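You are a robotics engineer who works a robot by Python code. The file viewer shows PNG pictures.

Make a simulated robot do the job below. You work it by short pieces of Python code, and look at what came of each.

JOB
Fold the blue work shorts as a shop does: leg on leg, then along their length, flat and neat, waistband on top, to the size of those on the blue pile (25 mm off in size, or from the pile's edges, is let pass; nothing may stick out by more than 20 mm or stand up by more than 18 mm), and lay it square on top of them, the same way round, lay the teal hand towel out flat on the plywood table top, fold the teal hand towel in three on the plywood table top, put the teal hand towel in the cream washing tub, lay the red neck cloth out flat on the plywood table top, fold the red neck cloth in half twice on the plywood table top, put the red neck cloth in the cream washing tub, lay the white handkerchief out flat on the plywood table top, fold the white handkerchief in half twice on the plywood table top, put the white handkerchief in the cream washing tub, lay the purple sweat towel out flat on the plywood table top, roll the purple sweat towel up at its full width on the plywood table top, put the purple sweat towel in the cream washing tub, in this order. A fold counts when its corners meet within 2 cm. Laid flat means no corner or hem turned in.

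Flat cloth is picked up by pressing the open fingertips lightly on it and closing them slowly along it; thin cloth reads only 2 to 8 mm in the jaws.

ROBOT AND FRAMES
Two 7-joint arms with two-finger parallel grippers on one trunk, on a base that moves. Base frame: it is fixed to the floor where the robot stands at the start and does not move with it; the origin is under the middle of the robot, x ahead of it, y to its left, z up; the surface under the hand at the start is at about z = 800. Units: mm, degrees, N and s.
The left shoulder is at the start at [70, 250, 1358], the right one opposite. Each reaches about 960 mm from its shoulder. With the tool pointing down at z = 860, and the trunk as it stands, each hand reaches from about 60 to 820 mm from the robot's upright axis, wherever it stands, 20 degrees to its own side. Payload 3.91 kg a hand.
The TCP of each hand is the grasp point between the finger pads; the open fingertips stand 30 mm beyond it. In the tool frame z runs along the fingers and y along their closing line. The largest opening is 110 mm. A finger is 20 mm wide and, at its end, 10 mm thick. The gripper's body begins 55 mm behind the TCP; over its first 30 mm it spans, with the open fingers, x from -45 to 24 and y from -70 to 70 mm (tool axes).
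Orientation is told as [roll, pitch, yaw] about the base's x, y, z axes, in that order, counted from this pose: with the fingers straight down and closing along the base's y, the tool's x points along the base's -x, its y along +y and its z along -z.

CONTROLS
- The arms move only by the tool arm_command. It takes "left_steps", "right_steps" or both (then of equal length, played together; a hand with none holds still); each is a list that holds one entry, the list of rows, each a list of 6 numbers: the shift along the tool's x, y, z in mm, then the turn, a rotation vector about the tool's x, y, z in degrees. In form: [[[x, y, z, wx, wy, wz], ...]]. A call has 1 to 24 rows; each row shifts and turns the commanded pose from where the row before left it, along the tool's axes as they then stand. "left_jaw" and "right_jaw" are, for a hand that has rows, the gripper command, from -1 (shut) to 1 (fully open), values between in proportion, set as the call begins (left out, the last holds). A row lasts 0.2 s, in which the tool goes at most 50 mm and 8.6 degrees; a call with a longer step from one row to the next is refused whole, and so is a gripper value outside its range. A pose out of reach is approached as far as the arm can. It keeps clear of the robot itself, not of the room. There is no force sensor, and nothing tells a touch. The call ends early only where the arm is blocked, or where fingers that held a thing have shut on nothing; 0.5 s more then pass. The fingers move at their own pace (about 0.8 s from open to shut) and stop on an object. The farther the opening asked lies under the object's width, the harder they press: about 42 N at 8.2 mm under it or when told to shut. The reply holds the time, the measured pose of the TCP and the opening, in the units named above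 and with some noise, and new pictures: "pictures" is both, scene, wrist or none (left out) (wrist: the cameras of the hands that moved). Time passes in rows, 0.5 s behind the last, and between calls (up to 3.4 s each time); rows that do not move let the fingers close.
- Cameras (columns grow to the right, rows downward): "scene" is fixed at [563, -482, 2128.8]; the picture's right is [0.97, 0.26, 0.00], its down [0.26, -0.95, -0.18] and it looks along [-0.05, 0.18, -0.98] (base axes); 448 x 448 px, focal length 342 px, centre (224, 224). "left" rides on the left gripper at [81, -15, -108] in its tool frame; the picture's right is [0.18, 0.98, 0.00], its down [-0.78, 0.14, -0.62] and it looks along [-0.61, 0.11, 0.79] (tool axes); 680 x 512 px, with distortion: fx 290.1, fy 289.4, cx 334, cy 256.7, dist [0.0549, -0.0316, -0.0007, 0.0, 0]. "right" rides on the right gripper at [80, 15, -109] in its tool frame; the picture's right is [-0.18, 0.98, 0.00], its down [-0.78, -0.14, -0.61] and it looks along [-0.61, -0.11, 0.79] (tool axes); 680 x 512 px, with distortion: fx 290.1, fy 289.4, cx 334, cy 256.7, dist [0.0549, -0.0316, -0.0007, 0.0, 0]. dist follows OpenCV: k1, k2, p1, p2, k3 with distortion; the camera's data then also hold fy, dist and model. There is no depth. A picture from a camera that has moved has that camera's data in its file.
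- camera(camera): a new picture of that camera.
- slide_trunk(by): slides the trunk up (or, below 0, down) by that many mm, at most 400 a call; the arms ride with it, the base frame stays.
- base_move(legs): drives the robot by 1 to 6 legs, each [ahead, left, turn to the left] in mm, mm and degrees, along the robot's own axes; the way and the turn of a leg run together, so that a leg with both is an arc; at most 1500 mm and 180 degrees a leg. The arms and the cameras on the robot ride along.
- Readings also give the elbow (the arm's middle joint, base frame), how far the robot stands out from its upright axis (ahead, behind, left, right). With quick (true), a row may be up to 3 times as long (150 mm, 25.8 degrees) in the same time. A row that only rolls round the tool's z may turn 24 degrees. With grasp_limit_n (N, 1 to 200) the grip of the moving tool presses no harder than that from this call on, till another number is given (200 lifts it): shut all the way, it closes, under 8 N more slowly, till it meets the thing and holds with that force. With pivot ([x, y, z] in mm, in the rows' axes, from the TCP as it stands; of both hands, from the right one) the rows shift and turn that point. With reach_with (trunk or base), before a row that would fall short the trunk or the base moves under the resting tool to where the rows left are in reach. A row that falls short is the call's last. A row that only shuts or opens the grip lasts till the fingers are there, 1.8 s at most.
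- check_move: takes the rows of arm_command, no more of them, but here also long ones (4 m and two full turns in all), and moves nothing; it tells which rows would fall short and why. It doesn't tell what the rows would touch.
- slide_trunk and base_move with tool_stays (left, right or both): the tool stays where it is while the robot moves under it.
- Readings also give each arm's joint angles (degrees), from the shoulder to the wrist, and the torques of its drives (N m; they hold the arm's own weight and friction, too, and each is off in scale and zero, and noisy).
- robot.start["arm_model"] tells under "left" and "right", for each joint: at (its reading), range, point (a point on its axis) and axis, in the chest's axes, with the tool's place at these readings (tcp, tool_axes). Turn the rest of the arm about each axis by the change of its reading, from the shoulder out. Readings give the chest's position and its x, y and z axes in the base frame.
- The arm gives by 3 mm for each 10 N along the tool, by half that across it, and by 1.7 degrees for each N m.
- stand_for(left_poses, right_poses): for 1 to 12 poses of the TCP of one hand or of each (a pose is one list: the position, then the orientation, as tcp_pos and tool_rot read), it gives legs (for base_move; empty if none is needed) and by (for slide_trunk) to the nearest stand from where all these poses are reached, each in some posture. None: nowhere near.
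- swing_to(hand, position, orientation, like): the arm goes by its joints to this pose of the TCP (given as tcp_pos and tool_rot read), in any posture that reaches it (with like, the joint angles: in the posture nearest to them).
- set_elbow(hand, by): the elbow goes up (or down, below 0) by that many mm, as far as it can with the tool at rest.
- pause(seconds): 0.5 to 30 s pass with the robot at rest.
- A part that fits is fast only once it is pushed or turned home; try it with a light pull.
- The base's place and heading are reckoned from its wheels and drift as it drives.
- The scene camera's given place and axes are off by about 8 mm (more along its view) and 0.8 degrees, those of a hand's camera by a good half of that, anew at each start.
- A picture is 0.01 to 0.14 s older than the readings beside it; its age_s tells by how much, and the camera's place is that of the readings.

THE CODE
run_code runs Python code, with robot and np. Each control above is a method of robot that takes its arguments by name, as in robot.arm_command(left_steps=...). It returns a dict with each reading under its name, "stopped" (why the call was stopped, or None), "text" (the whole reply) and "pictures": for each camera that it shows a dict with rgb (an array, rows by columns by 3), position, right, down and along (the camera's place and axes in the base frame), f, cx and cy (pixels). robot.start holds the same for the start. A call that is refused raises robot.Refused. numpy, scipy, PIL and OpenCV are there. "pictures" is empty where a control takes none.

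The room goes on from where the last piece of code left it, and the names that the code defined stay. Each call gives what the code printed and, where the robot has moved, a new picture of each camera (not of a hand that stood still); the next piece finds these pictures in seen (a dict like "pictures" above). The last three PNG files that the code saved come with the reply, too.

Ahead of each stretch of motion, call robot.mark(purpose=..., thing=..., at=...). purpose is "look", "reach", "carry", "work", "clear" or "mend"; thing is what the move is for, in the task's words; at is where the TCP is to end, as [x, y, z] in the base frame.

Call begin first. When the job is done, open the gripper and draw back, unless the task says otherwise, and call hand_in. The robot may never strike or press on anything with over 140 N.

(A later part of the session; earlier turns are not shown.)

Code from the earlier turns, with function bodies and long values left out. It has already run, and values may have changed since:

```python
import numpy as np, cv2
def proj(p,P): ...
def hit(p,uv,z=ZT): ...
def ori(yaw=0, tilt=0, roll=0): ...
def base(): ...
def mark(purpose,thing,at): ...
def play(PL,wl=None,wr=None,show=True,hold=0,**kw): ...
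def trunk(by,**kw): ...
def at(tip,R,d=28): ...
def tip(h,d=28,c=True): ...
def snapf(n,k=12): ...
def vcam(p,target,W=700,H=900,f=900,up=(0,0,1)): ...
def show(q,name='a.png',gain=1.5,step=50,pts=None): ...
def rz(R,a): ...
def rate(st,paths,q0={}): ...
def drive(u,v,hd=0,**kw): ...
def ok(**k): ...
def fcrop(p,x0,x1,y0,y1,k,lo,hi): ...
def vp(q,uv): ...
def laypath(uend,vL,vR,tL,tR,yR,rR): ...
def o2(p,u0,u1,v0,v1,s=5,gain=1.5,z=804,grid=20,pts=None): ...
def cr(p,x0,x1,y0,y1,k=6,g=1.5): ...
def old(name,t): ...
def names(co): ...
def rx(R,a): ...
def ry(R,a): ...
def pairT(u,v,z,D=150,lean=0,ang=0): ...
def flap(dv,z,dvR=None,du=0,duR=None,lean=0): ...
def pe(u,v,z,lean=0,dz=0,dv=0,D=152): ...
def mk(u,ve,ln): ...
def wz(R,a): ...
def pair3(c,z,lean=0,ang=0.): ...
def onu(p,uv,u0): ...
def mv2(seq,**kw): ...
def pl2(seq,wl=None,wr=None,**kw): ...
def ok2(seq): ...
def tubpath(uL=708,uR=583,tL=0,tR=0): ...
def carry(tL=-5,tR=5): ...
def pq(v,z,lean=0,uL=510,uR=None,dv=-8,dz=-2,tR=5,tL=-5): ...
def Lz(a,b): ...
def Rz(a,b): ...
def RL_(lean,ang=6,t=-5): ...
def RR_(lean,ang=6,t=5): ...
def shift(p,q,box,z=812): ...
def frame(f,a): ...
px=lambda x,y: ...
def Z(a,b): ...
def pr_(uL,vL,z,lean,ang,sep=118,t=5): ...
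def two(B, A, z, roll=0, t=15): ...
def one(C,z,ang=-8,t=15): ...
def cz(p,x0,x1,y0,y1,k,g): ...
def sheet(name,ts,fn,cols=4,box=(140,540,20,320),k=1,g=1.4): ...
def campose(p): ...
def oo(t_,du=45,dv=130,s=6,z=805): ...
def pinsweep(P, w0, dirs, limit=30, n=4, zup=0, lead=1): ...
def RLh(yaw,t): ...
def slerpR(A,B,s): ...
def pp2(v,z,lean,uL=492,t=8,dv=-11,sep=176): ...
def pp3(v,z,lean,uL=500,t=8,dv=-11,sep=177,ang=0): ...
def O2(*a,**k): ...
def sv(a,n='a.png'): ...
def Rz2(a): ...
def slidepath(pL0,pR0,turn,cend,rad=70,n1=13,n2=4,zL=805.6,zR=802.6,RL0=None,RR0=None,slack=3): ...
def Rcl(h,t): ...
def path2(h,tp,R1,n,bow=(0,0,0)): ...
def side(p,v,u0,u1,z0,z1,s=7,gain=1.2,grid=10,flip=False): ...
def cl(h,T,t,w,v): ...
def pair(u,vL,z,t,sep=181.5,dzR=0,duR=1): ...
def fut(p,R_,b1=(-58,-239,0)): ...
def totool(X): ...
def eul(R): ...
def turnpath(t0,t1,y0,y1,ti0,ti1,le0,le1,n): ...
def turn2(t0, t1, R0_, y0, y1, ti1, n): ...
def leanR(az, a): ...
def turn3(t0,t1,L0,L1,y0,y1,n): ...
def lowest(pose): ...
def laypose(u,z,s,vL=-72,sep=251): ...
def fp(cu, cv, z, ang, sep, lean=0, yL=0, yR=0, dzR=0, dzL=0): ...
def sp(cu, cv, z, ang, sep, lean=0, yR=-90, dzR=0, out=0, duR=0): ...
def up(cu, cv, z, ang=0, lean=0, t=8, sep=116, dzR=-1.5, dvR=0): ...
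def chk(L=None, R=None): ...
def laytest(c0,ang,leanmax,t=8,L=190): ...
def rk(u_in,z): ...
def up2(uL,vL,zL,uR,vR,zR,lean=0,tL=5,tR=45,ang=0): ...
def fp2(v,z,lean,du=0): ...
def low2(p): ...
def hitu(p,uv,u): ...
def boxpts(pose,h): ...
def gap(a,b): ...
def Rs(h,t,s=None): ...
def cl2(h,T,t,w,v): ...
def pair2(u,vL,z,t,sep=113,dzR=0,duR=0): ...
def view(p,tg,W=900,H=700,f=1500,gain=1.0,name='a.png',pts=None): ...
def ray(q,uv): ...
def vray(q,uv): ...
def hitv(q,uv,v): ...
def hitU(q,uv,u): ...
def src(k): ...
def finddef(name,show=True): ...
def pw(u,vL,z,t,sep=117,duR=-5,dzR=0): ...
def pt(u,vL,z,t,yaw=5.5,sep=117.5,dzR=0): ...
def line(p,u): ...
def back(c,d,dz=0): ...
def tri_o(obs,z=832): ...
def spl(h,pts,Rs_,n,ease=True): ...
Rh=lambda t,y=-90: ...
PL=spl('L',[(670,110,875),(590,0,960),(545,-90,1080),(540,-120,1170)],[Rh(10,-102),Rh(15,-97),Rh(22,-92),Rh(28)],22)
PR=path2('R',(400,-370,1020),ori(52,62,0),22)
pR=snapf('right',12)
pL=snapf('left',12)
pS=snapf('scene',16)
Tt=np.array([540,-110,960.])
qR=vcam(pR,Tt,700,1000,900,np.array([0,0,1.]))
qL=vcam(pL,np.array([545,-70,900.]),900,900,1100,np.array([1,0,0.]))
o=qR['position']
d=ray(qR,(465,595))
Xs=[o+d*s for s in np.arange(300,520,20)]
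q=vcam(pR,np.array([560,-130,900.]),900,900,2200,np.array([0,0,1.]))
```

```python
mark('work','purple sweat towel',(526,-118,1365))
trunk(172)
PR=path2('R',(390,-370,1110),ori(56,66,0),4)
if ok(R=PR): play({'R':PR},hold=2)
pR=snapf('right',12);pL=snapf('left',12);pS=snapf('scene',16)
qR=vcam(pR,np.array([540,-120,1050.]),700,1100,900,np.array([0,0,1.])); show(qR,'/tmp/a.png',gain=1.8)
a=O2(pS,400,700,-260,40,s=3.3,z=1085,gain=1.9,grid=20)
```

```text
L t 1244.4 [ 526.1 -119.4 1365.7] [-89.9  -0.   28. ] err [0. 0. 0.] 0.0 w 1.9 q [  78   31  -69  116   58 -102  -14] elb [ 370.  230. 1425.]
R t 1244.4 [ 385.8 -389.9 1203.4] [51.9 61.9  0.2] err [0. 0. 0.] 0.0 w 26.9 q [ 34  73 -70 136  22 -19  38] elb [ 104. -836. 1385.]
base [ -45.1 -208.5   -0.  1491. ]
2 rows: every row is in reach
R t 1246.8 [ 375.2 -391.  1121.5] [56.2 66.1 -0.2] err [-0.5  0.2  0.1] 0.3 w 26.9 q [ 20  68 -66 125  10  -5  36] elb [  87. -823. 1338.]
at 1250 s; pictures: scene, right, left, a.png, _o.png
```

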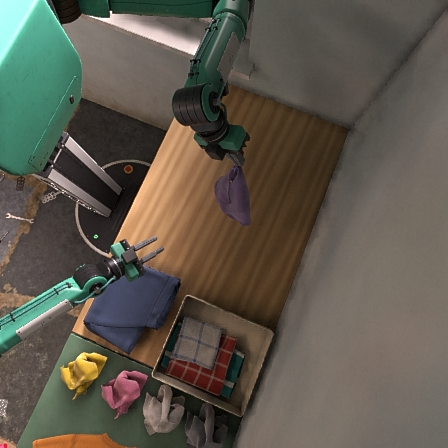

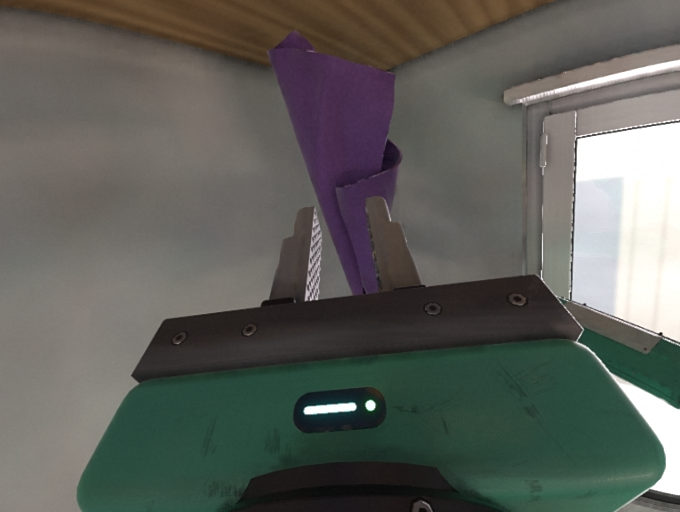

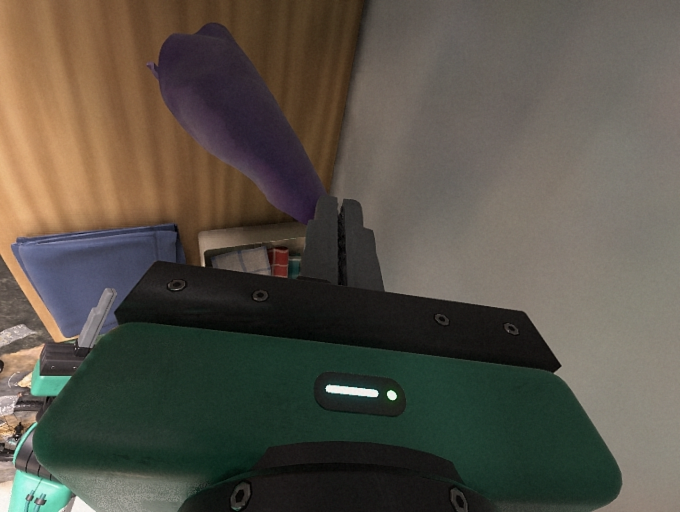

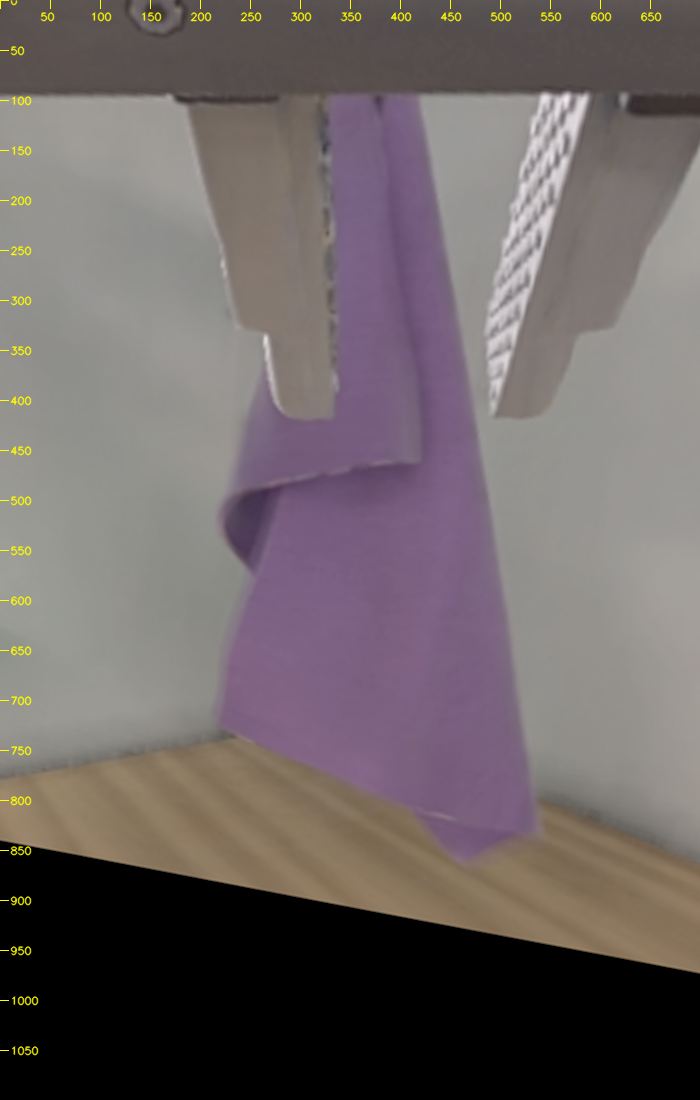

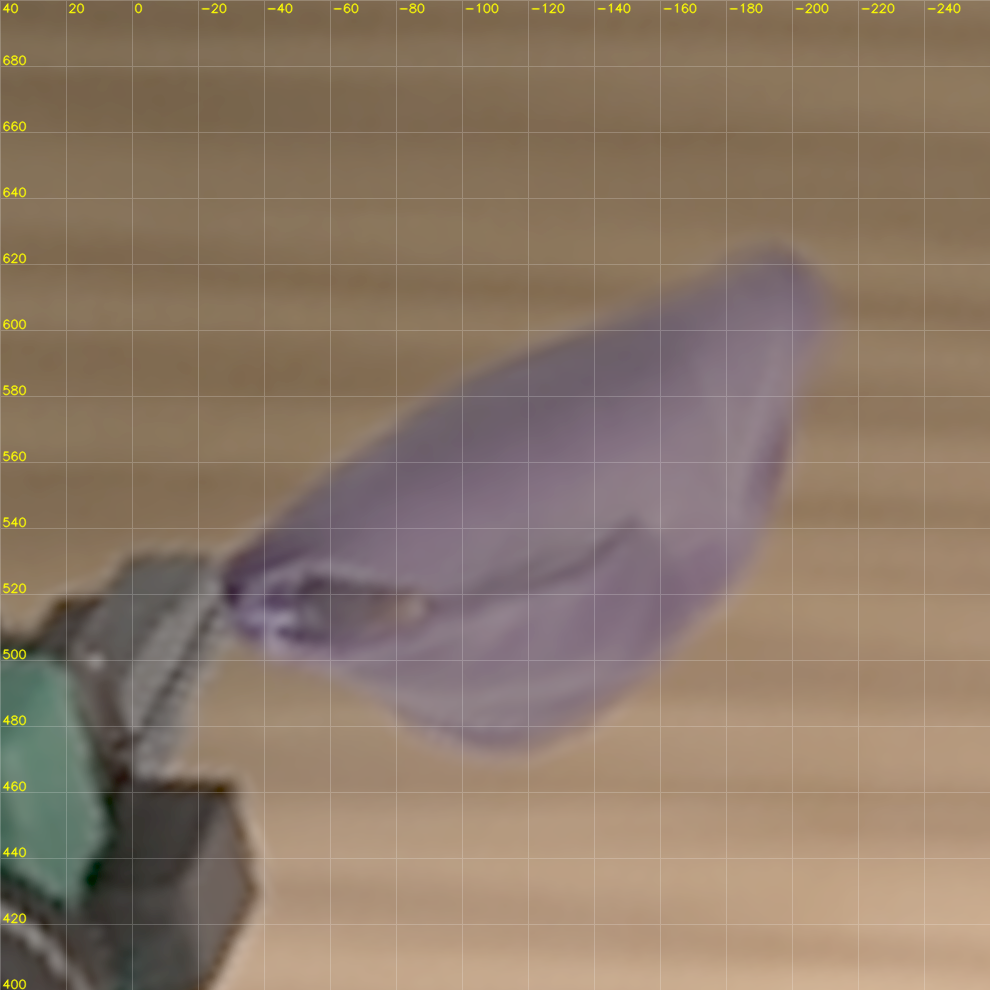

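```python
tL=tip('L');print(tL)
n=13
ys=[-90-105*(lambda s:s*s*(3-2*s)*.3+s*.7)((i+1)/n) for i in range(n)]
PL=[at(tL,Rh(28,y)) for y in ys]
PR=path2('R',(440,-370,1115),ori(72,78,0),n)
print(np.diff(ys).min())
if abs(np.diff(ys)).max()>8.5:
    n=15; ys=[-90-105*(lambda s:s*s*(3-2*s)*.3+s*.7)((i+1)/n) for i in range(n)]
    PL=[at(tL,Rh(28,y)) for y in ys]; PR=path2('R',(440,-370,1115),ori(72,78,0),n)
rate((*base()[:3],base()[3]),{'L':PL[::3],'R':PR[::3]})
if ok(L=PL,R=PR): play({'L':PL,'R':PR},hold=3)
```

```text
[ 539.2 -119.3 1341. ]
-9.281292671825213
(np.float64(-45.07522613499061), np.float64(-208.46696138448286), np.float64(-8.881784197001252e-16), np.float64(1491.0))  | L e0 j2 32..33 j4 115..115 j6 92 j7 -98..-14 elb v241..244 u363..371 z1486 | R e0 j2 64..68 j4 108..123 j6 22 j7 35..46 elb v-822..-810 u94..151 z1341
15 rows: every row is in reach
L t 1254.2 [ 526.1 -119.  1366.3] [166.7 -27.2  -7.1] err [0.1 0.3 0.6] 0.2 w 1.9 q [  90   33  -84  116   65  -92 -114] elb [ 368.  245. 1497.]
R t 1254.2 [ 430.4 -395.3 1121.2] [72.1 78.  -0.2] err [-1.2  0.7  0.4] 0.2 w 26.9 q [ 45  64 -88 107   5  26  44] elb [ 159. -809. 1355.]
at 1254 s; pictures: scene, right, left
```

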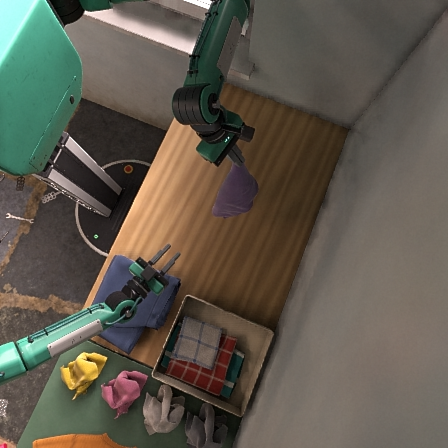

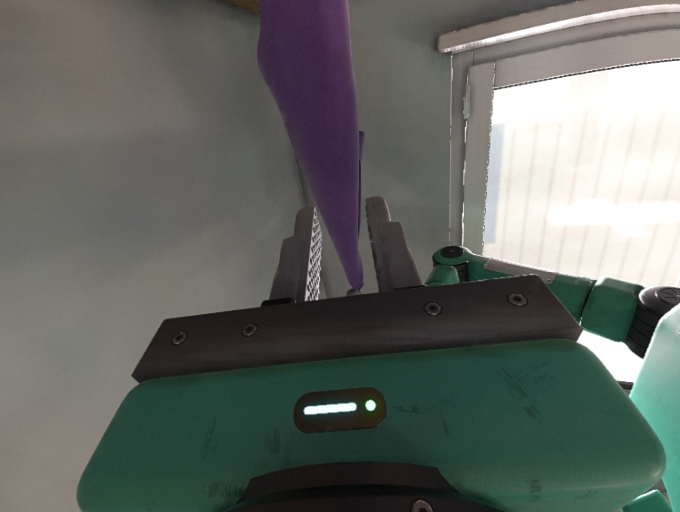

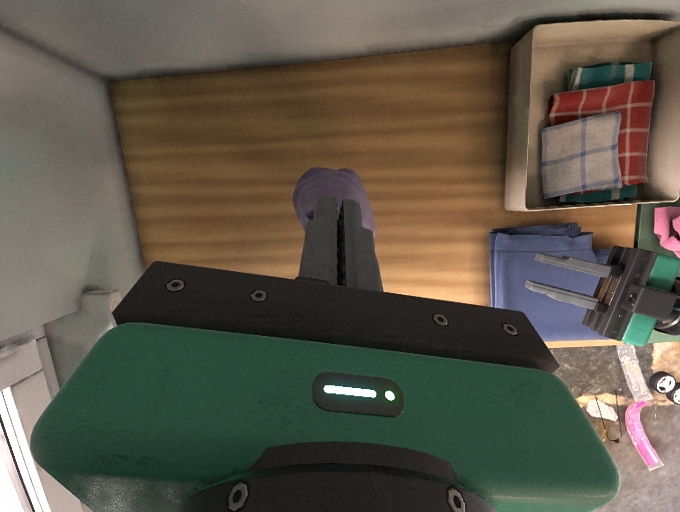

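```python
pR=snapf('right',6);pL=snapf('left',6);pS=snapf('scene',10)
qR=vcam(pR,np.array([530,-120,1080.]),800,1100,1000,np.array([0,0,1.])); show(qR,'/tmp/a.png',gain=1.8)
qL=vcam(pL,np.array([530,-120,1100.]),900,900,1100,np.array([1,0,0.])); show(qL,'/tmp/b.png',gain=1.8)
a=O2(pS,400,700,-260,40,s=3.3,z=1085,gain=1.9,grid=20)
```

```text
at 1258 s; pictures: a.png, b.png, _o.png
```

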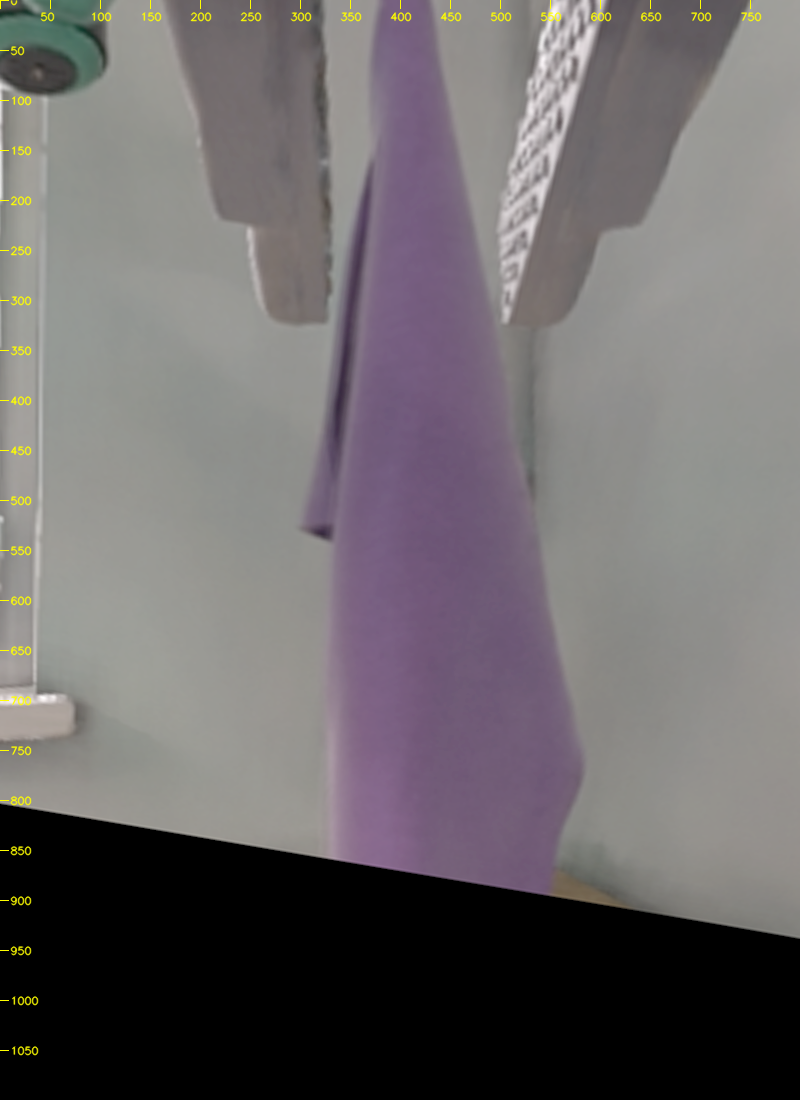

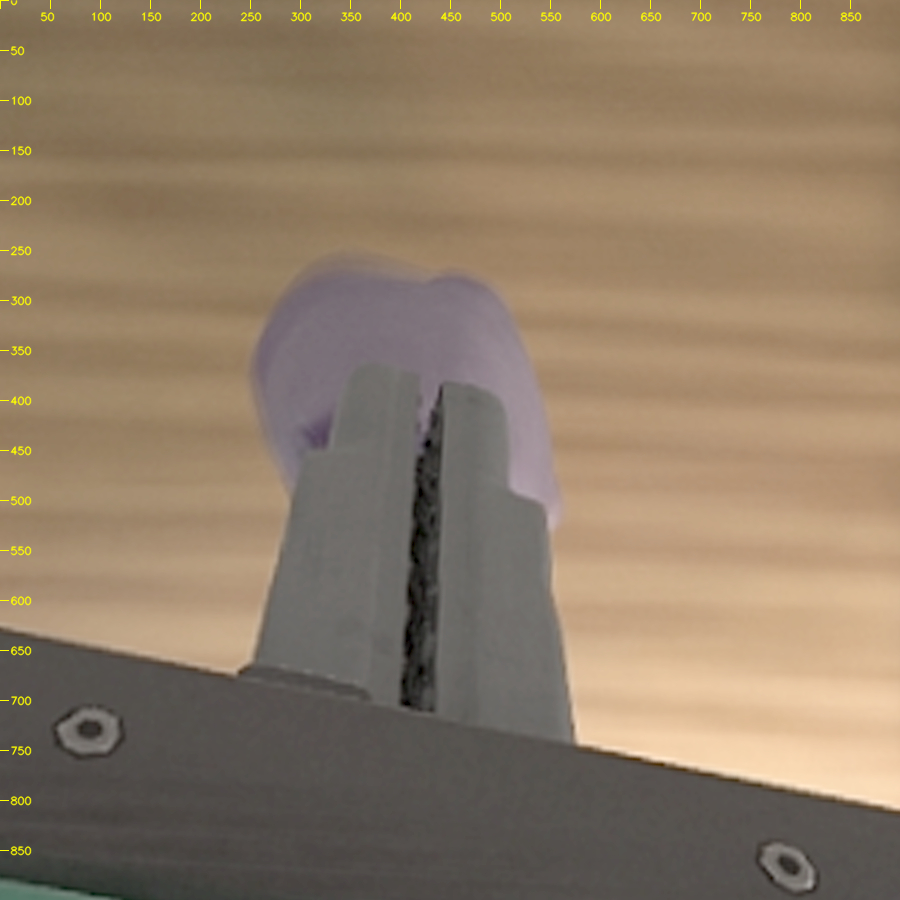

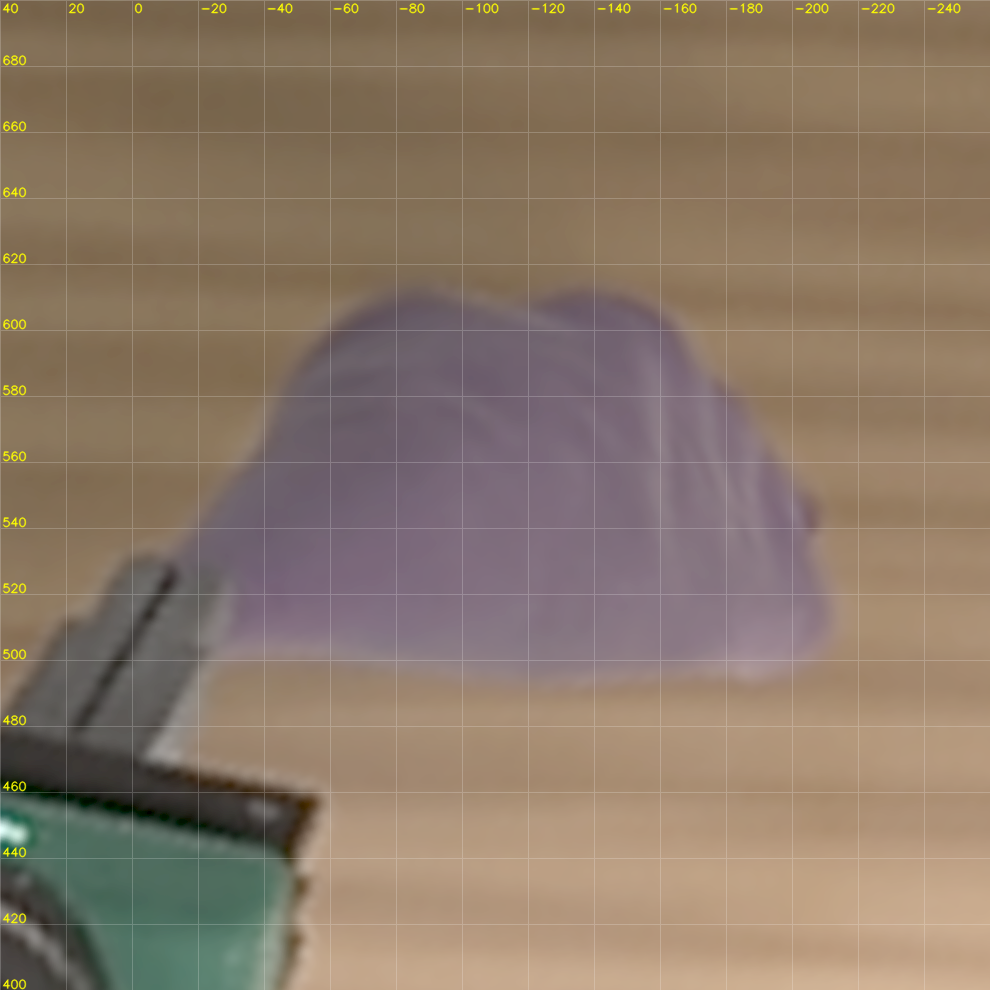

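```python
pR=snapf('right',10);pS=snapf('scene',10)
qR=vcam(pR,np.array([505,-120,1140.]),700,1100,2000,np.array([0,0,1.])); show(qR,'/tmp/a.png',gain=2.0)
print(pR['position'])
p0=old('right',1250); q0=vcam(p0,np.array([530,-150,1120.]),800,900,2200,np.array([0,0,1.])); show(q0,'/tmp/b.png',gain=2.0)
```

```text
[ 381.5 -513.7 1063.9]
at 1263 s; pictures: a.png, b.png
```

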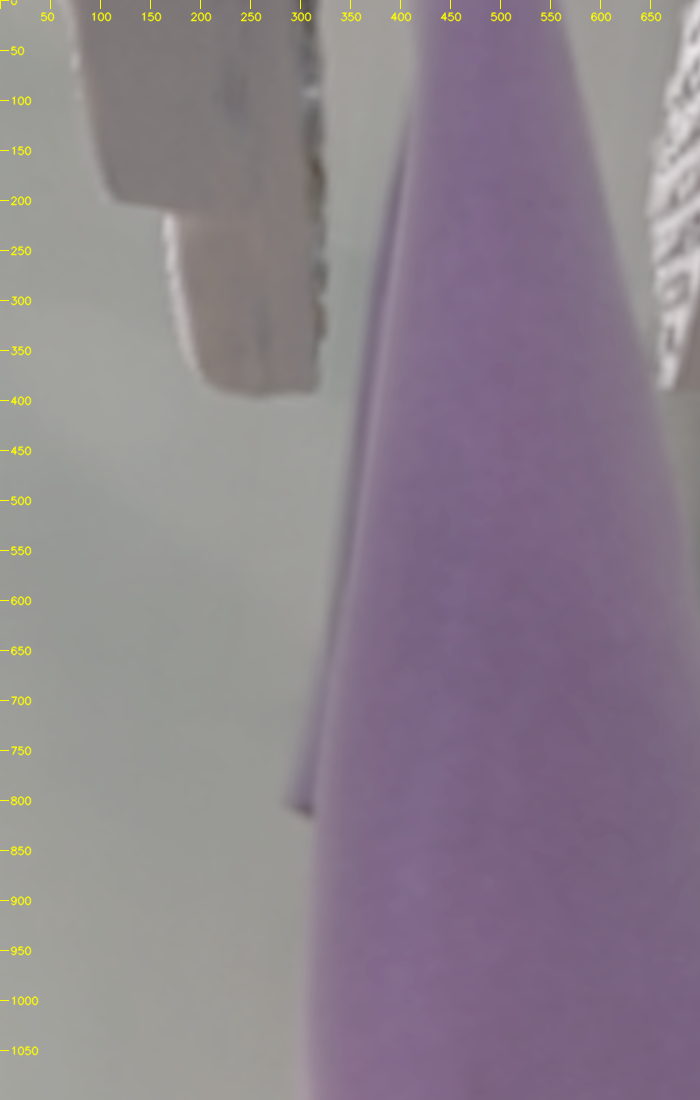

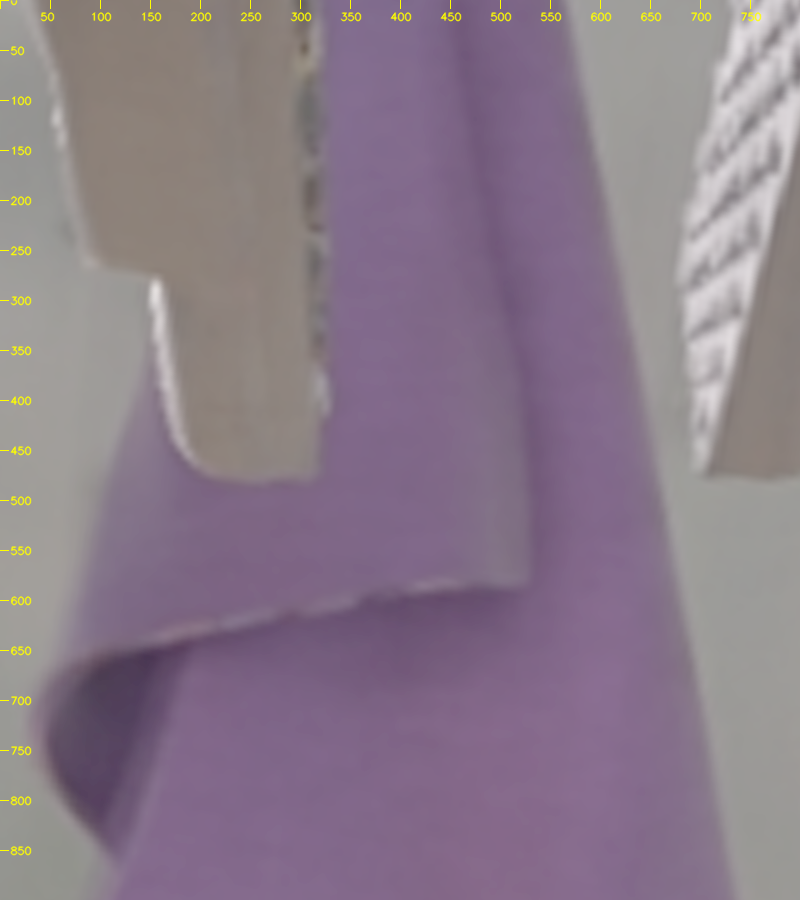

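```python
pts=[(585,-116,1315),(605,-112,1280),(575,-110,1235),(520,-112,1195),(480,-115,1172)]
Rs_=[Rh(26,-186),Rh(25,-178),Rh(24,-172),Rh(23,-168),Rh(22,-168)]
n=14
PL=spl('L',pts,Rs_,n)
PR=path2('R',(385,-330,965),ori(66,68,0),n)
rate((*base()[:3],base()[3]),{'L':PL[::3]+PL[-1:],'R':PR[::3]+PR[-1:]})
print(low2(PR[-1]))
if ok(L=PL,R=PR): play({'L':PL,'R':PR},hold=3)
pR=snapf('right',6);pS=snapf('scene',10)
qR=vcam(pR,np.array([490,-115,960.]),900,1000,1100,np.array([0,0,1.])); show(qR,'/tmp/a.png',gain=1.9)
a=O2(pS,380,700,-260,60,s=3,z=915,gain=1.9,grid=20)
```

```text
(np.float64(-45.07522613499061), np.float64(-208.46696138448286), np.float64(-8.881784197001252e-16), np.float64(1491.0))  | L e0 j2 31..34 j4 105..119 j6 86 j7 -111..-77 elb v234..249 u361..375 z1427 | R e0 j2 52..63 j4 99..106 j6 25 j7 37..45 elb v-806..-764 u125..158 z1254
920.1463949326369
7 rows: every row is in reach
L t 1269.2 [ 469.4 -114.7 1198.6] [-169.   -21.8    4.6] err [-0.1  0.3  0.6] 0.3 w 1.9 q [ 73  35 -90 121  51 -87 -81] elb [ 349.  254. 1389.]
R t 1269.2 [ 373.6 -352.5  976.9] [66.4 68.  -0.1] err [-0.8  1.3  1.4] 0.4 w 26.9 q [ 25  54 -80 101   7  12  30] elb [ 132. -769. 1259.]
at 1271 s; pictures: scene, right, left, a.png, _o.png
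```

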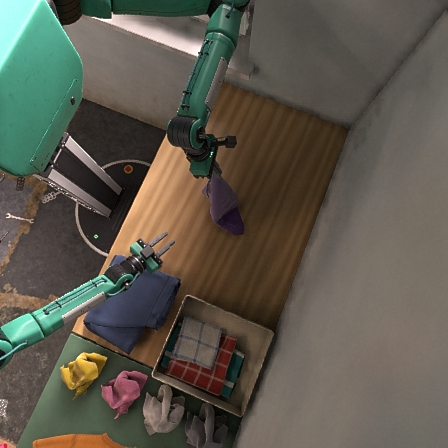

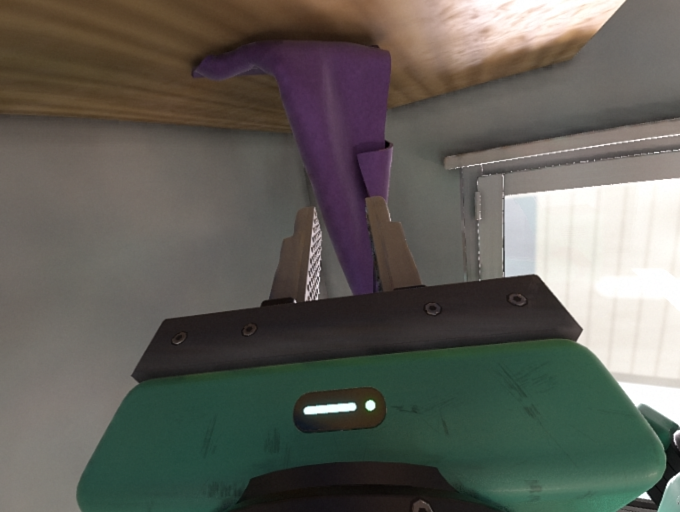

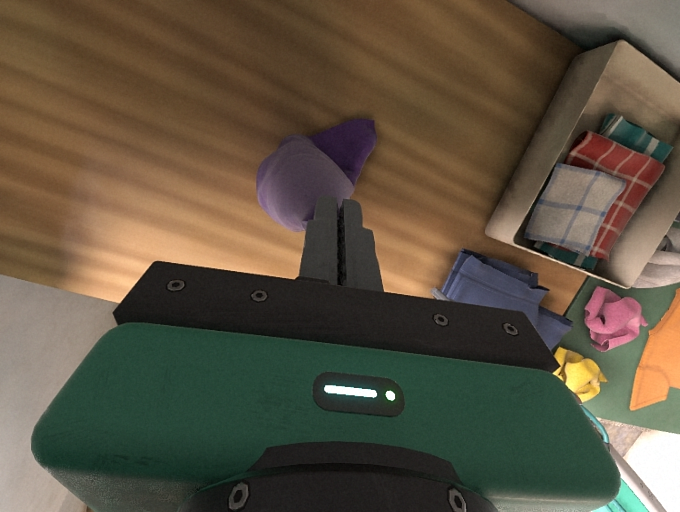

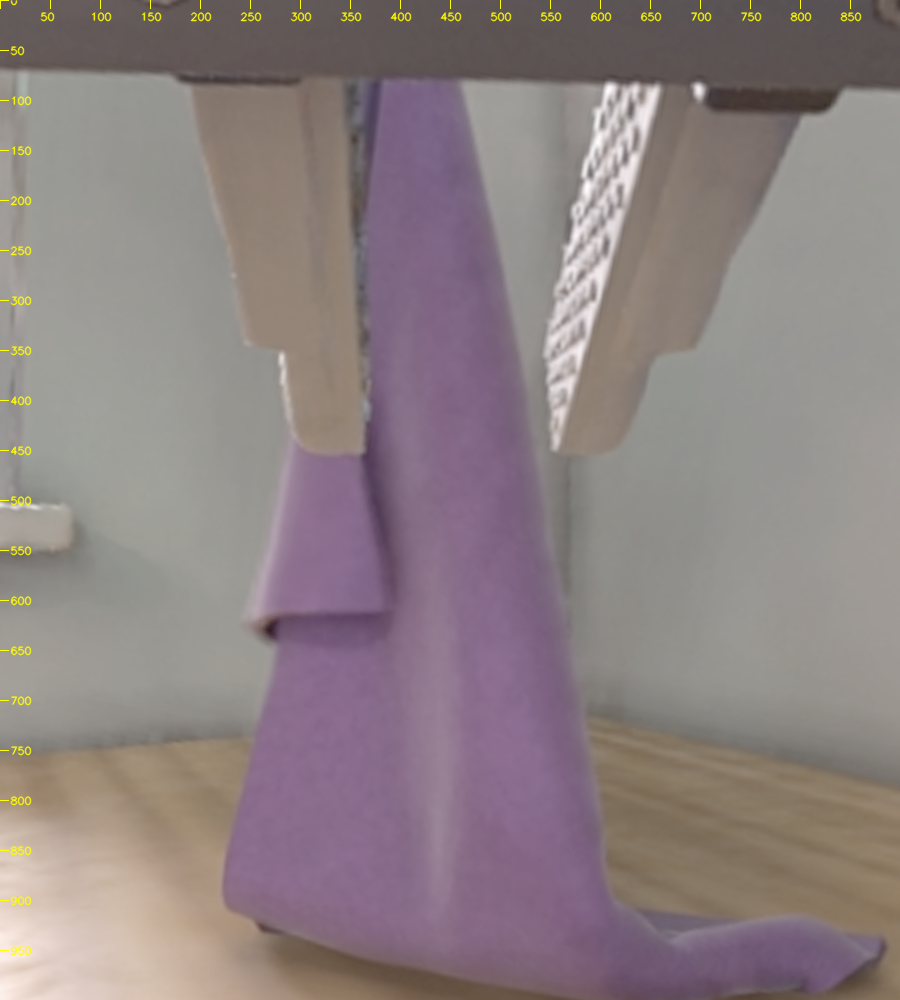

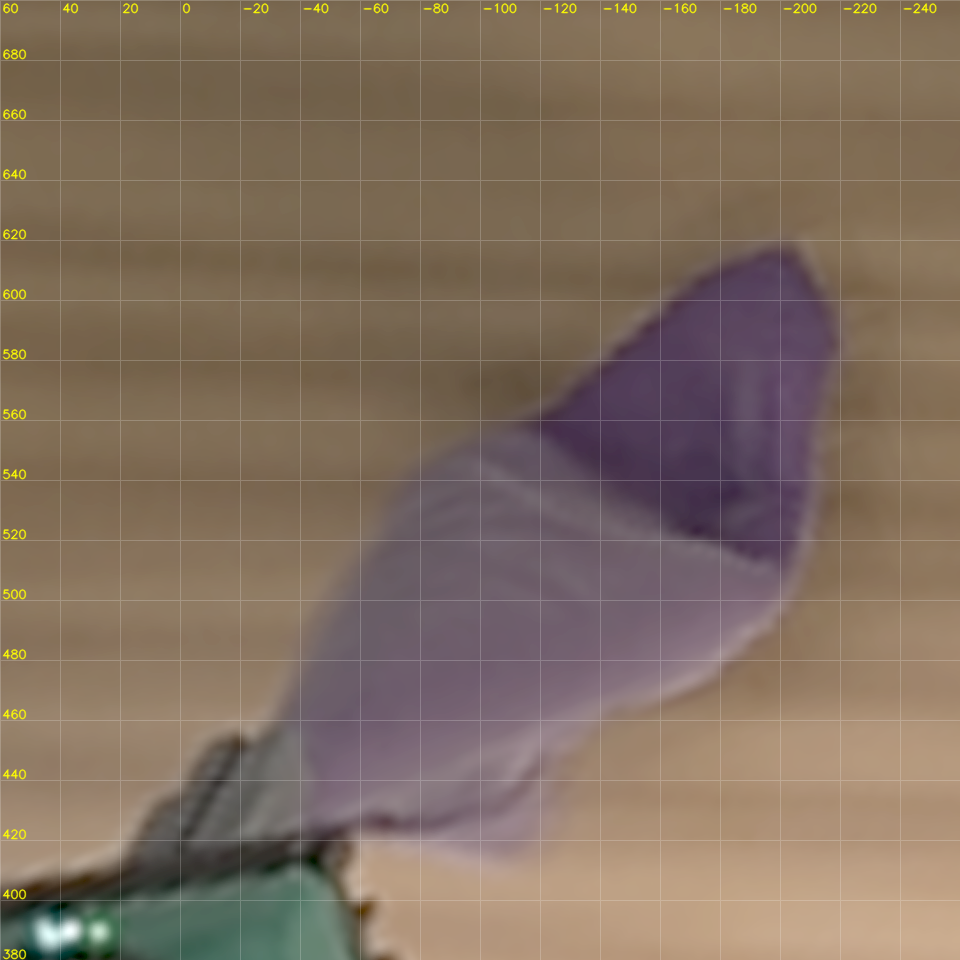

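```python
n=9
PL=spl('L',[(435,-112,1152),(385,-108,1140)],[Rh(18,-188),Rh(14,-205)],n)
PR=path2('R',(385,-300,935),ori(88,66,0),n)
rate((*base()[:3],base()[3]),{'L':PL[::3]+PL[-1:],'R':PR[::3]+PR[-1:]})
print(low2(PR[-1]))
if ok(L=PL,R=PR): play({'L':PL,'R':PR},hold=3)
pR=snapf('right',6);pS=snapf('scene',10)
qR=vcam(pR,np.array([410,-115,920.]),1000,900,1000,np.array([0,0,1.])); show(qR,'/tmp/a.png',gain=1.9)
a=O2(pS,300,620,-260,60,s=3,z=885,gain=1.9,grid=20)
```

```text
(np.float64(-45.07522613499061), np.float64(-208.46696138448286), np.float64(-8.881784197001252e-16), np.float64(1485.8))  | L e0 j2 34..35 j4 120..129 j6 85 j7 -106..-82 elb v252..255 u354..356 z1402 | R e0 j2 45..53 j4 87..99 j6 28 j7 32..52 elb v-766..-729 u147..218 z1262
895.6392834899766
6 rows: every row is in reach
L t 1277.5 [ 378.8 -108.  1168.6] [155.7 -12.7  -5.7] err [0.6 0.  1.4] 0.2 w 1.9 q [  75   36  -99  130   55  -86 -108] elb [ 346.  261. 1396.]
R t 1277.5 [ 382.8 -324.6  947.5] [88.1 65.9 -0.2] err [-1.3  1.   1.1] 0.3 w 26.9 q [  48   45 -106   89   -5   27   43] elb [ 239. -728. 1284.]
at 1279 s; pictures: scene, right, left, a.png, _o.png
```

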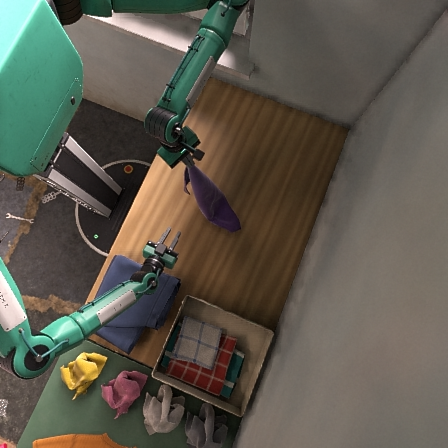

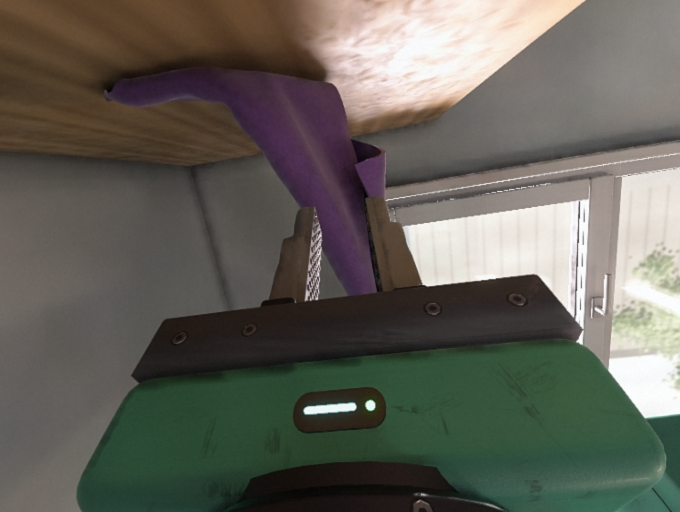

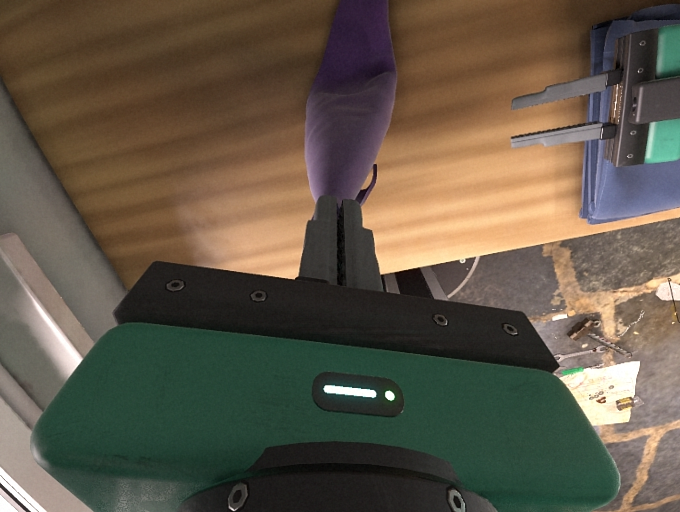

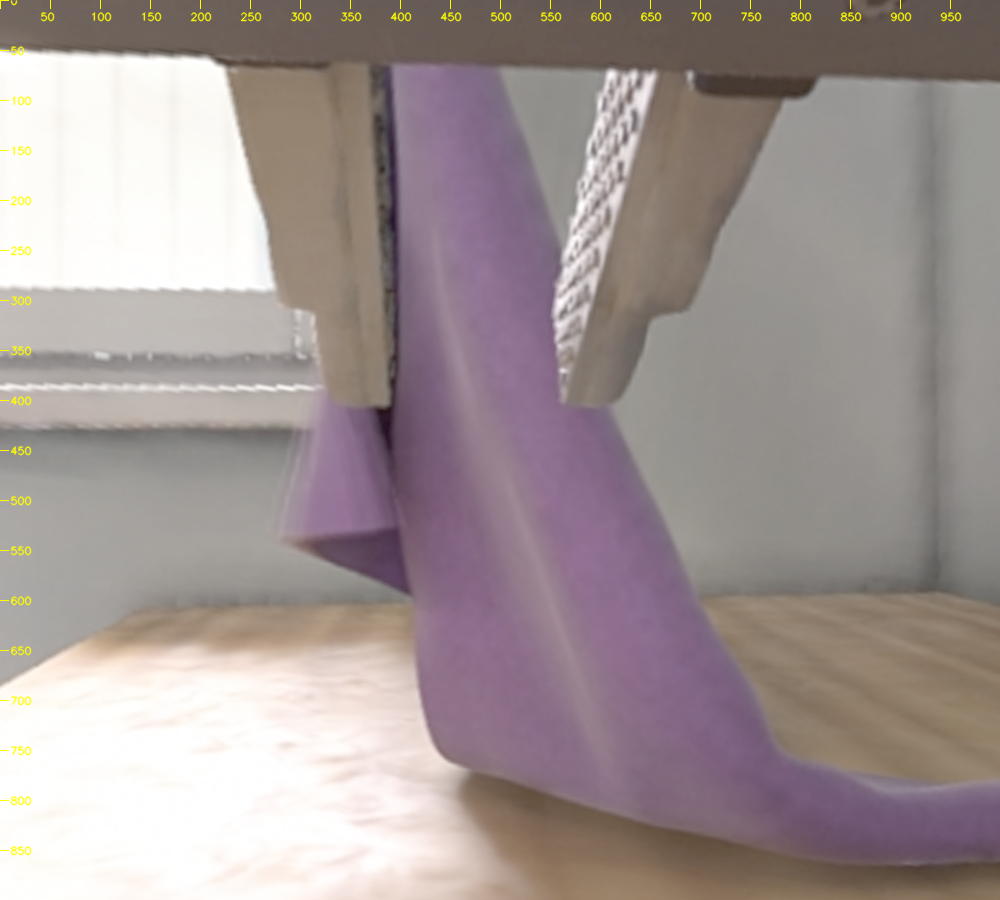

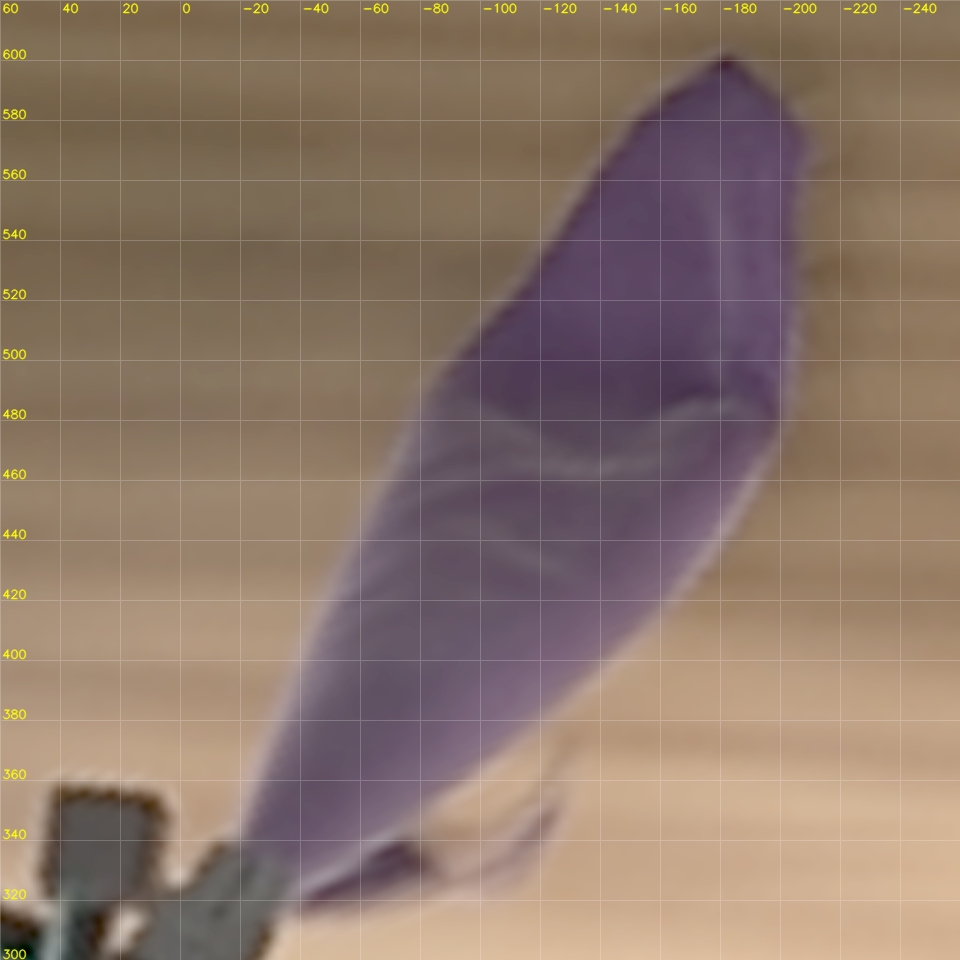

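```python
n=13
PL=spl('L',[(352,-120,1095),(330,-122,1048),(330,-78,1012),(335,-20,972)],[Rh(12,-196),Rh(10,-186),Rh(10,-172),Rh(10,-156)],n)
PR=path2('R',(330,-245,905),ori(75,28,0),n)
rate((*base()[:3],base()[3]),{'L':PL[::3]+PL[-1:],'R':PR[::3]+PR[-1:]})
print([round(gap(a,b_)) for a,b_ in zip(PL,PR)])
mark('work','purple sweat towel',PL[-1][0])
if ok(L=PL,R=PR): play({'L':PL,'R':PR},None,40,hold=2)
pR=snapf('right',6);pS=snapf('scene',10);pL=snapf('left',6)
a=O2(pS,200,600,-280,80,s=2.5,z=815,gain=1.9,grid=20);sv(a,'a.png')
qR=vcam(pR,np.array([340,-120,840.]),1000,800,900,np.array([0,0,1.])); show(qR,'/tmp/b.png',gain=1.6)
```

```text
(np.float64(-45.07522613499061), np.float64(-208.46696138448286), np.float64(-8.881784197001252e-16), np.float64(1485.8))  | L e0 j2 32..48 j4 121..129 j6 84 j7 -104..-73 elb v242..328 u213..352 z1280 | R e0 j2 30..45 j4 89..106 j6 37 j7 23..66 elb v-729..-647 u236..339 z1274
[249, 236, 219, 202, 180, 158, 144, 141, 140, 139, 140, 141, 142]
7 rows: every row is in reach
L t 1283.0 [ 331.1  -20.2 1001. ] [-156.3   -9.2    4. ] err [ 0.9 -0.2  1.4] 0.1 w 1.9 q [  51   48 -100  122   35  -73  -70] elb [ 238.  327. 1305.]
R t 1283.0 [ 325.  -256.8  930.3] [75.4 28.2 -0.1] err [-1.6  0.9  0.6] 0.4 w 40.0 q [  70   24 -136  108   15  -29   57] elb [ 367. -610. 1348.]
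at 1285 s; pictures: scene, right, left, _o.png, a.png, b.png
```

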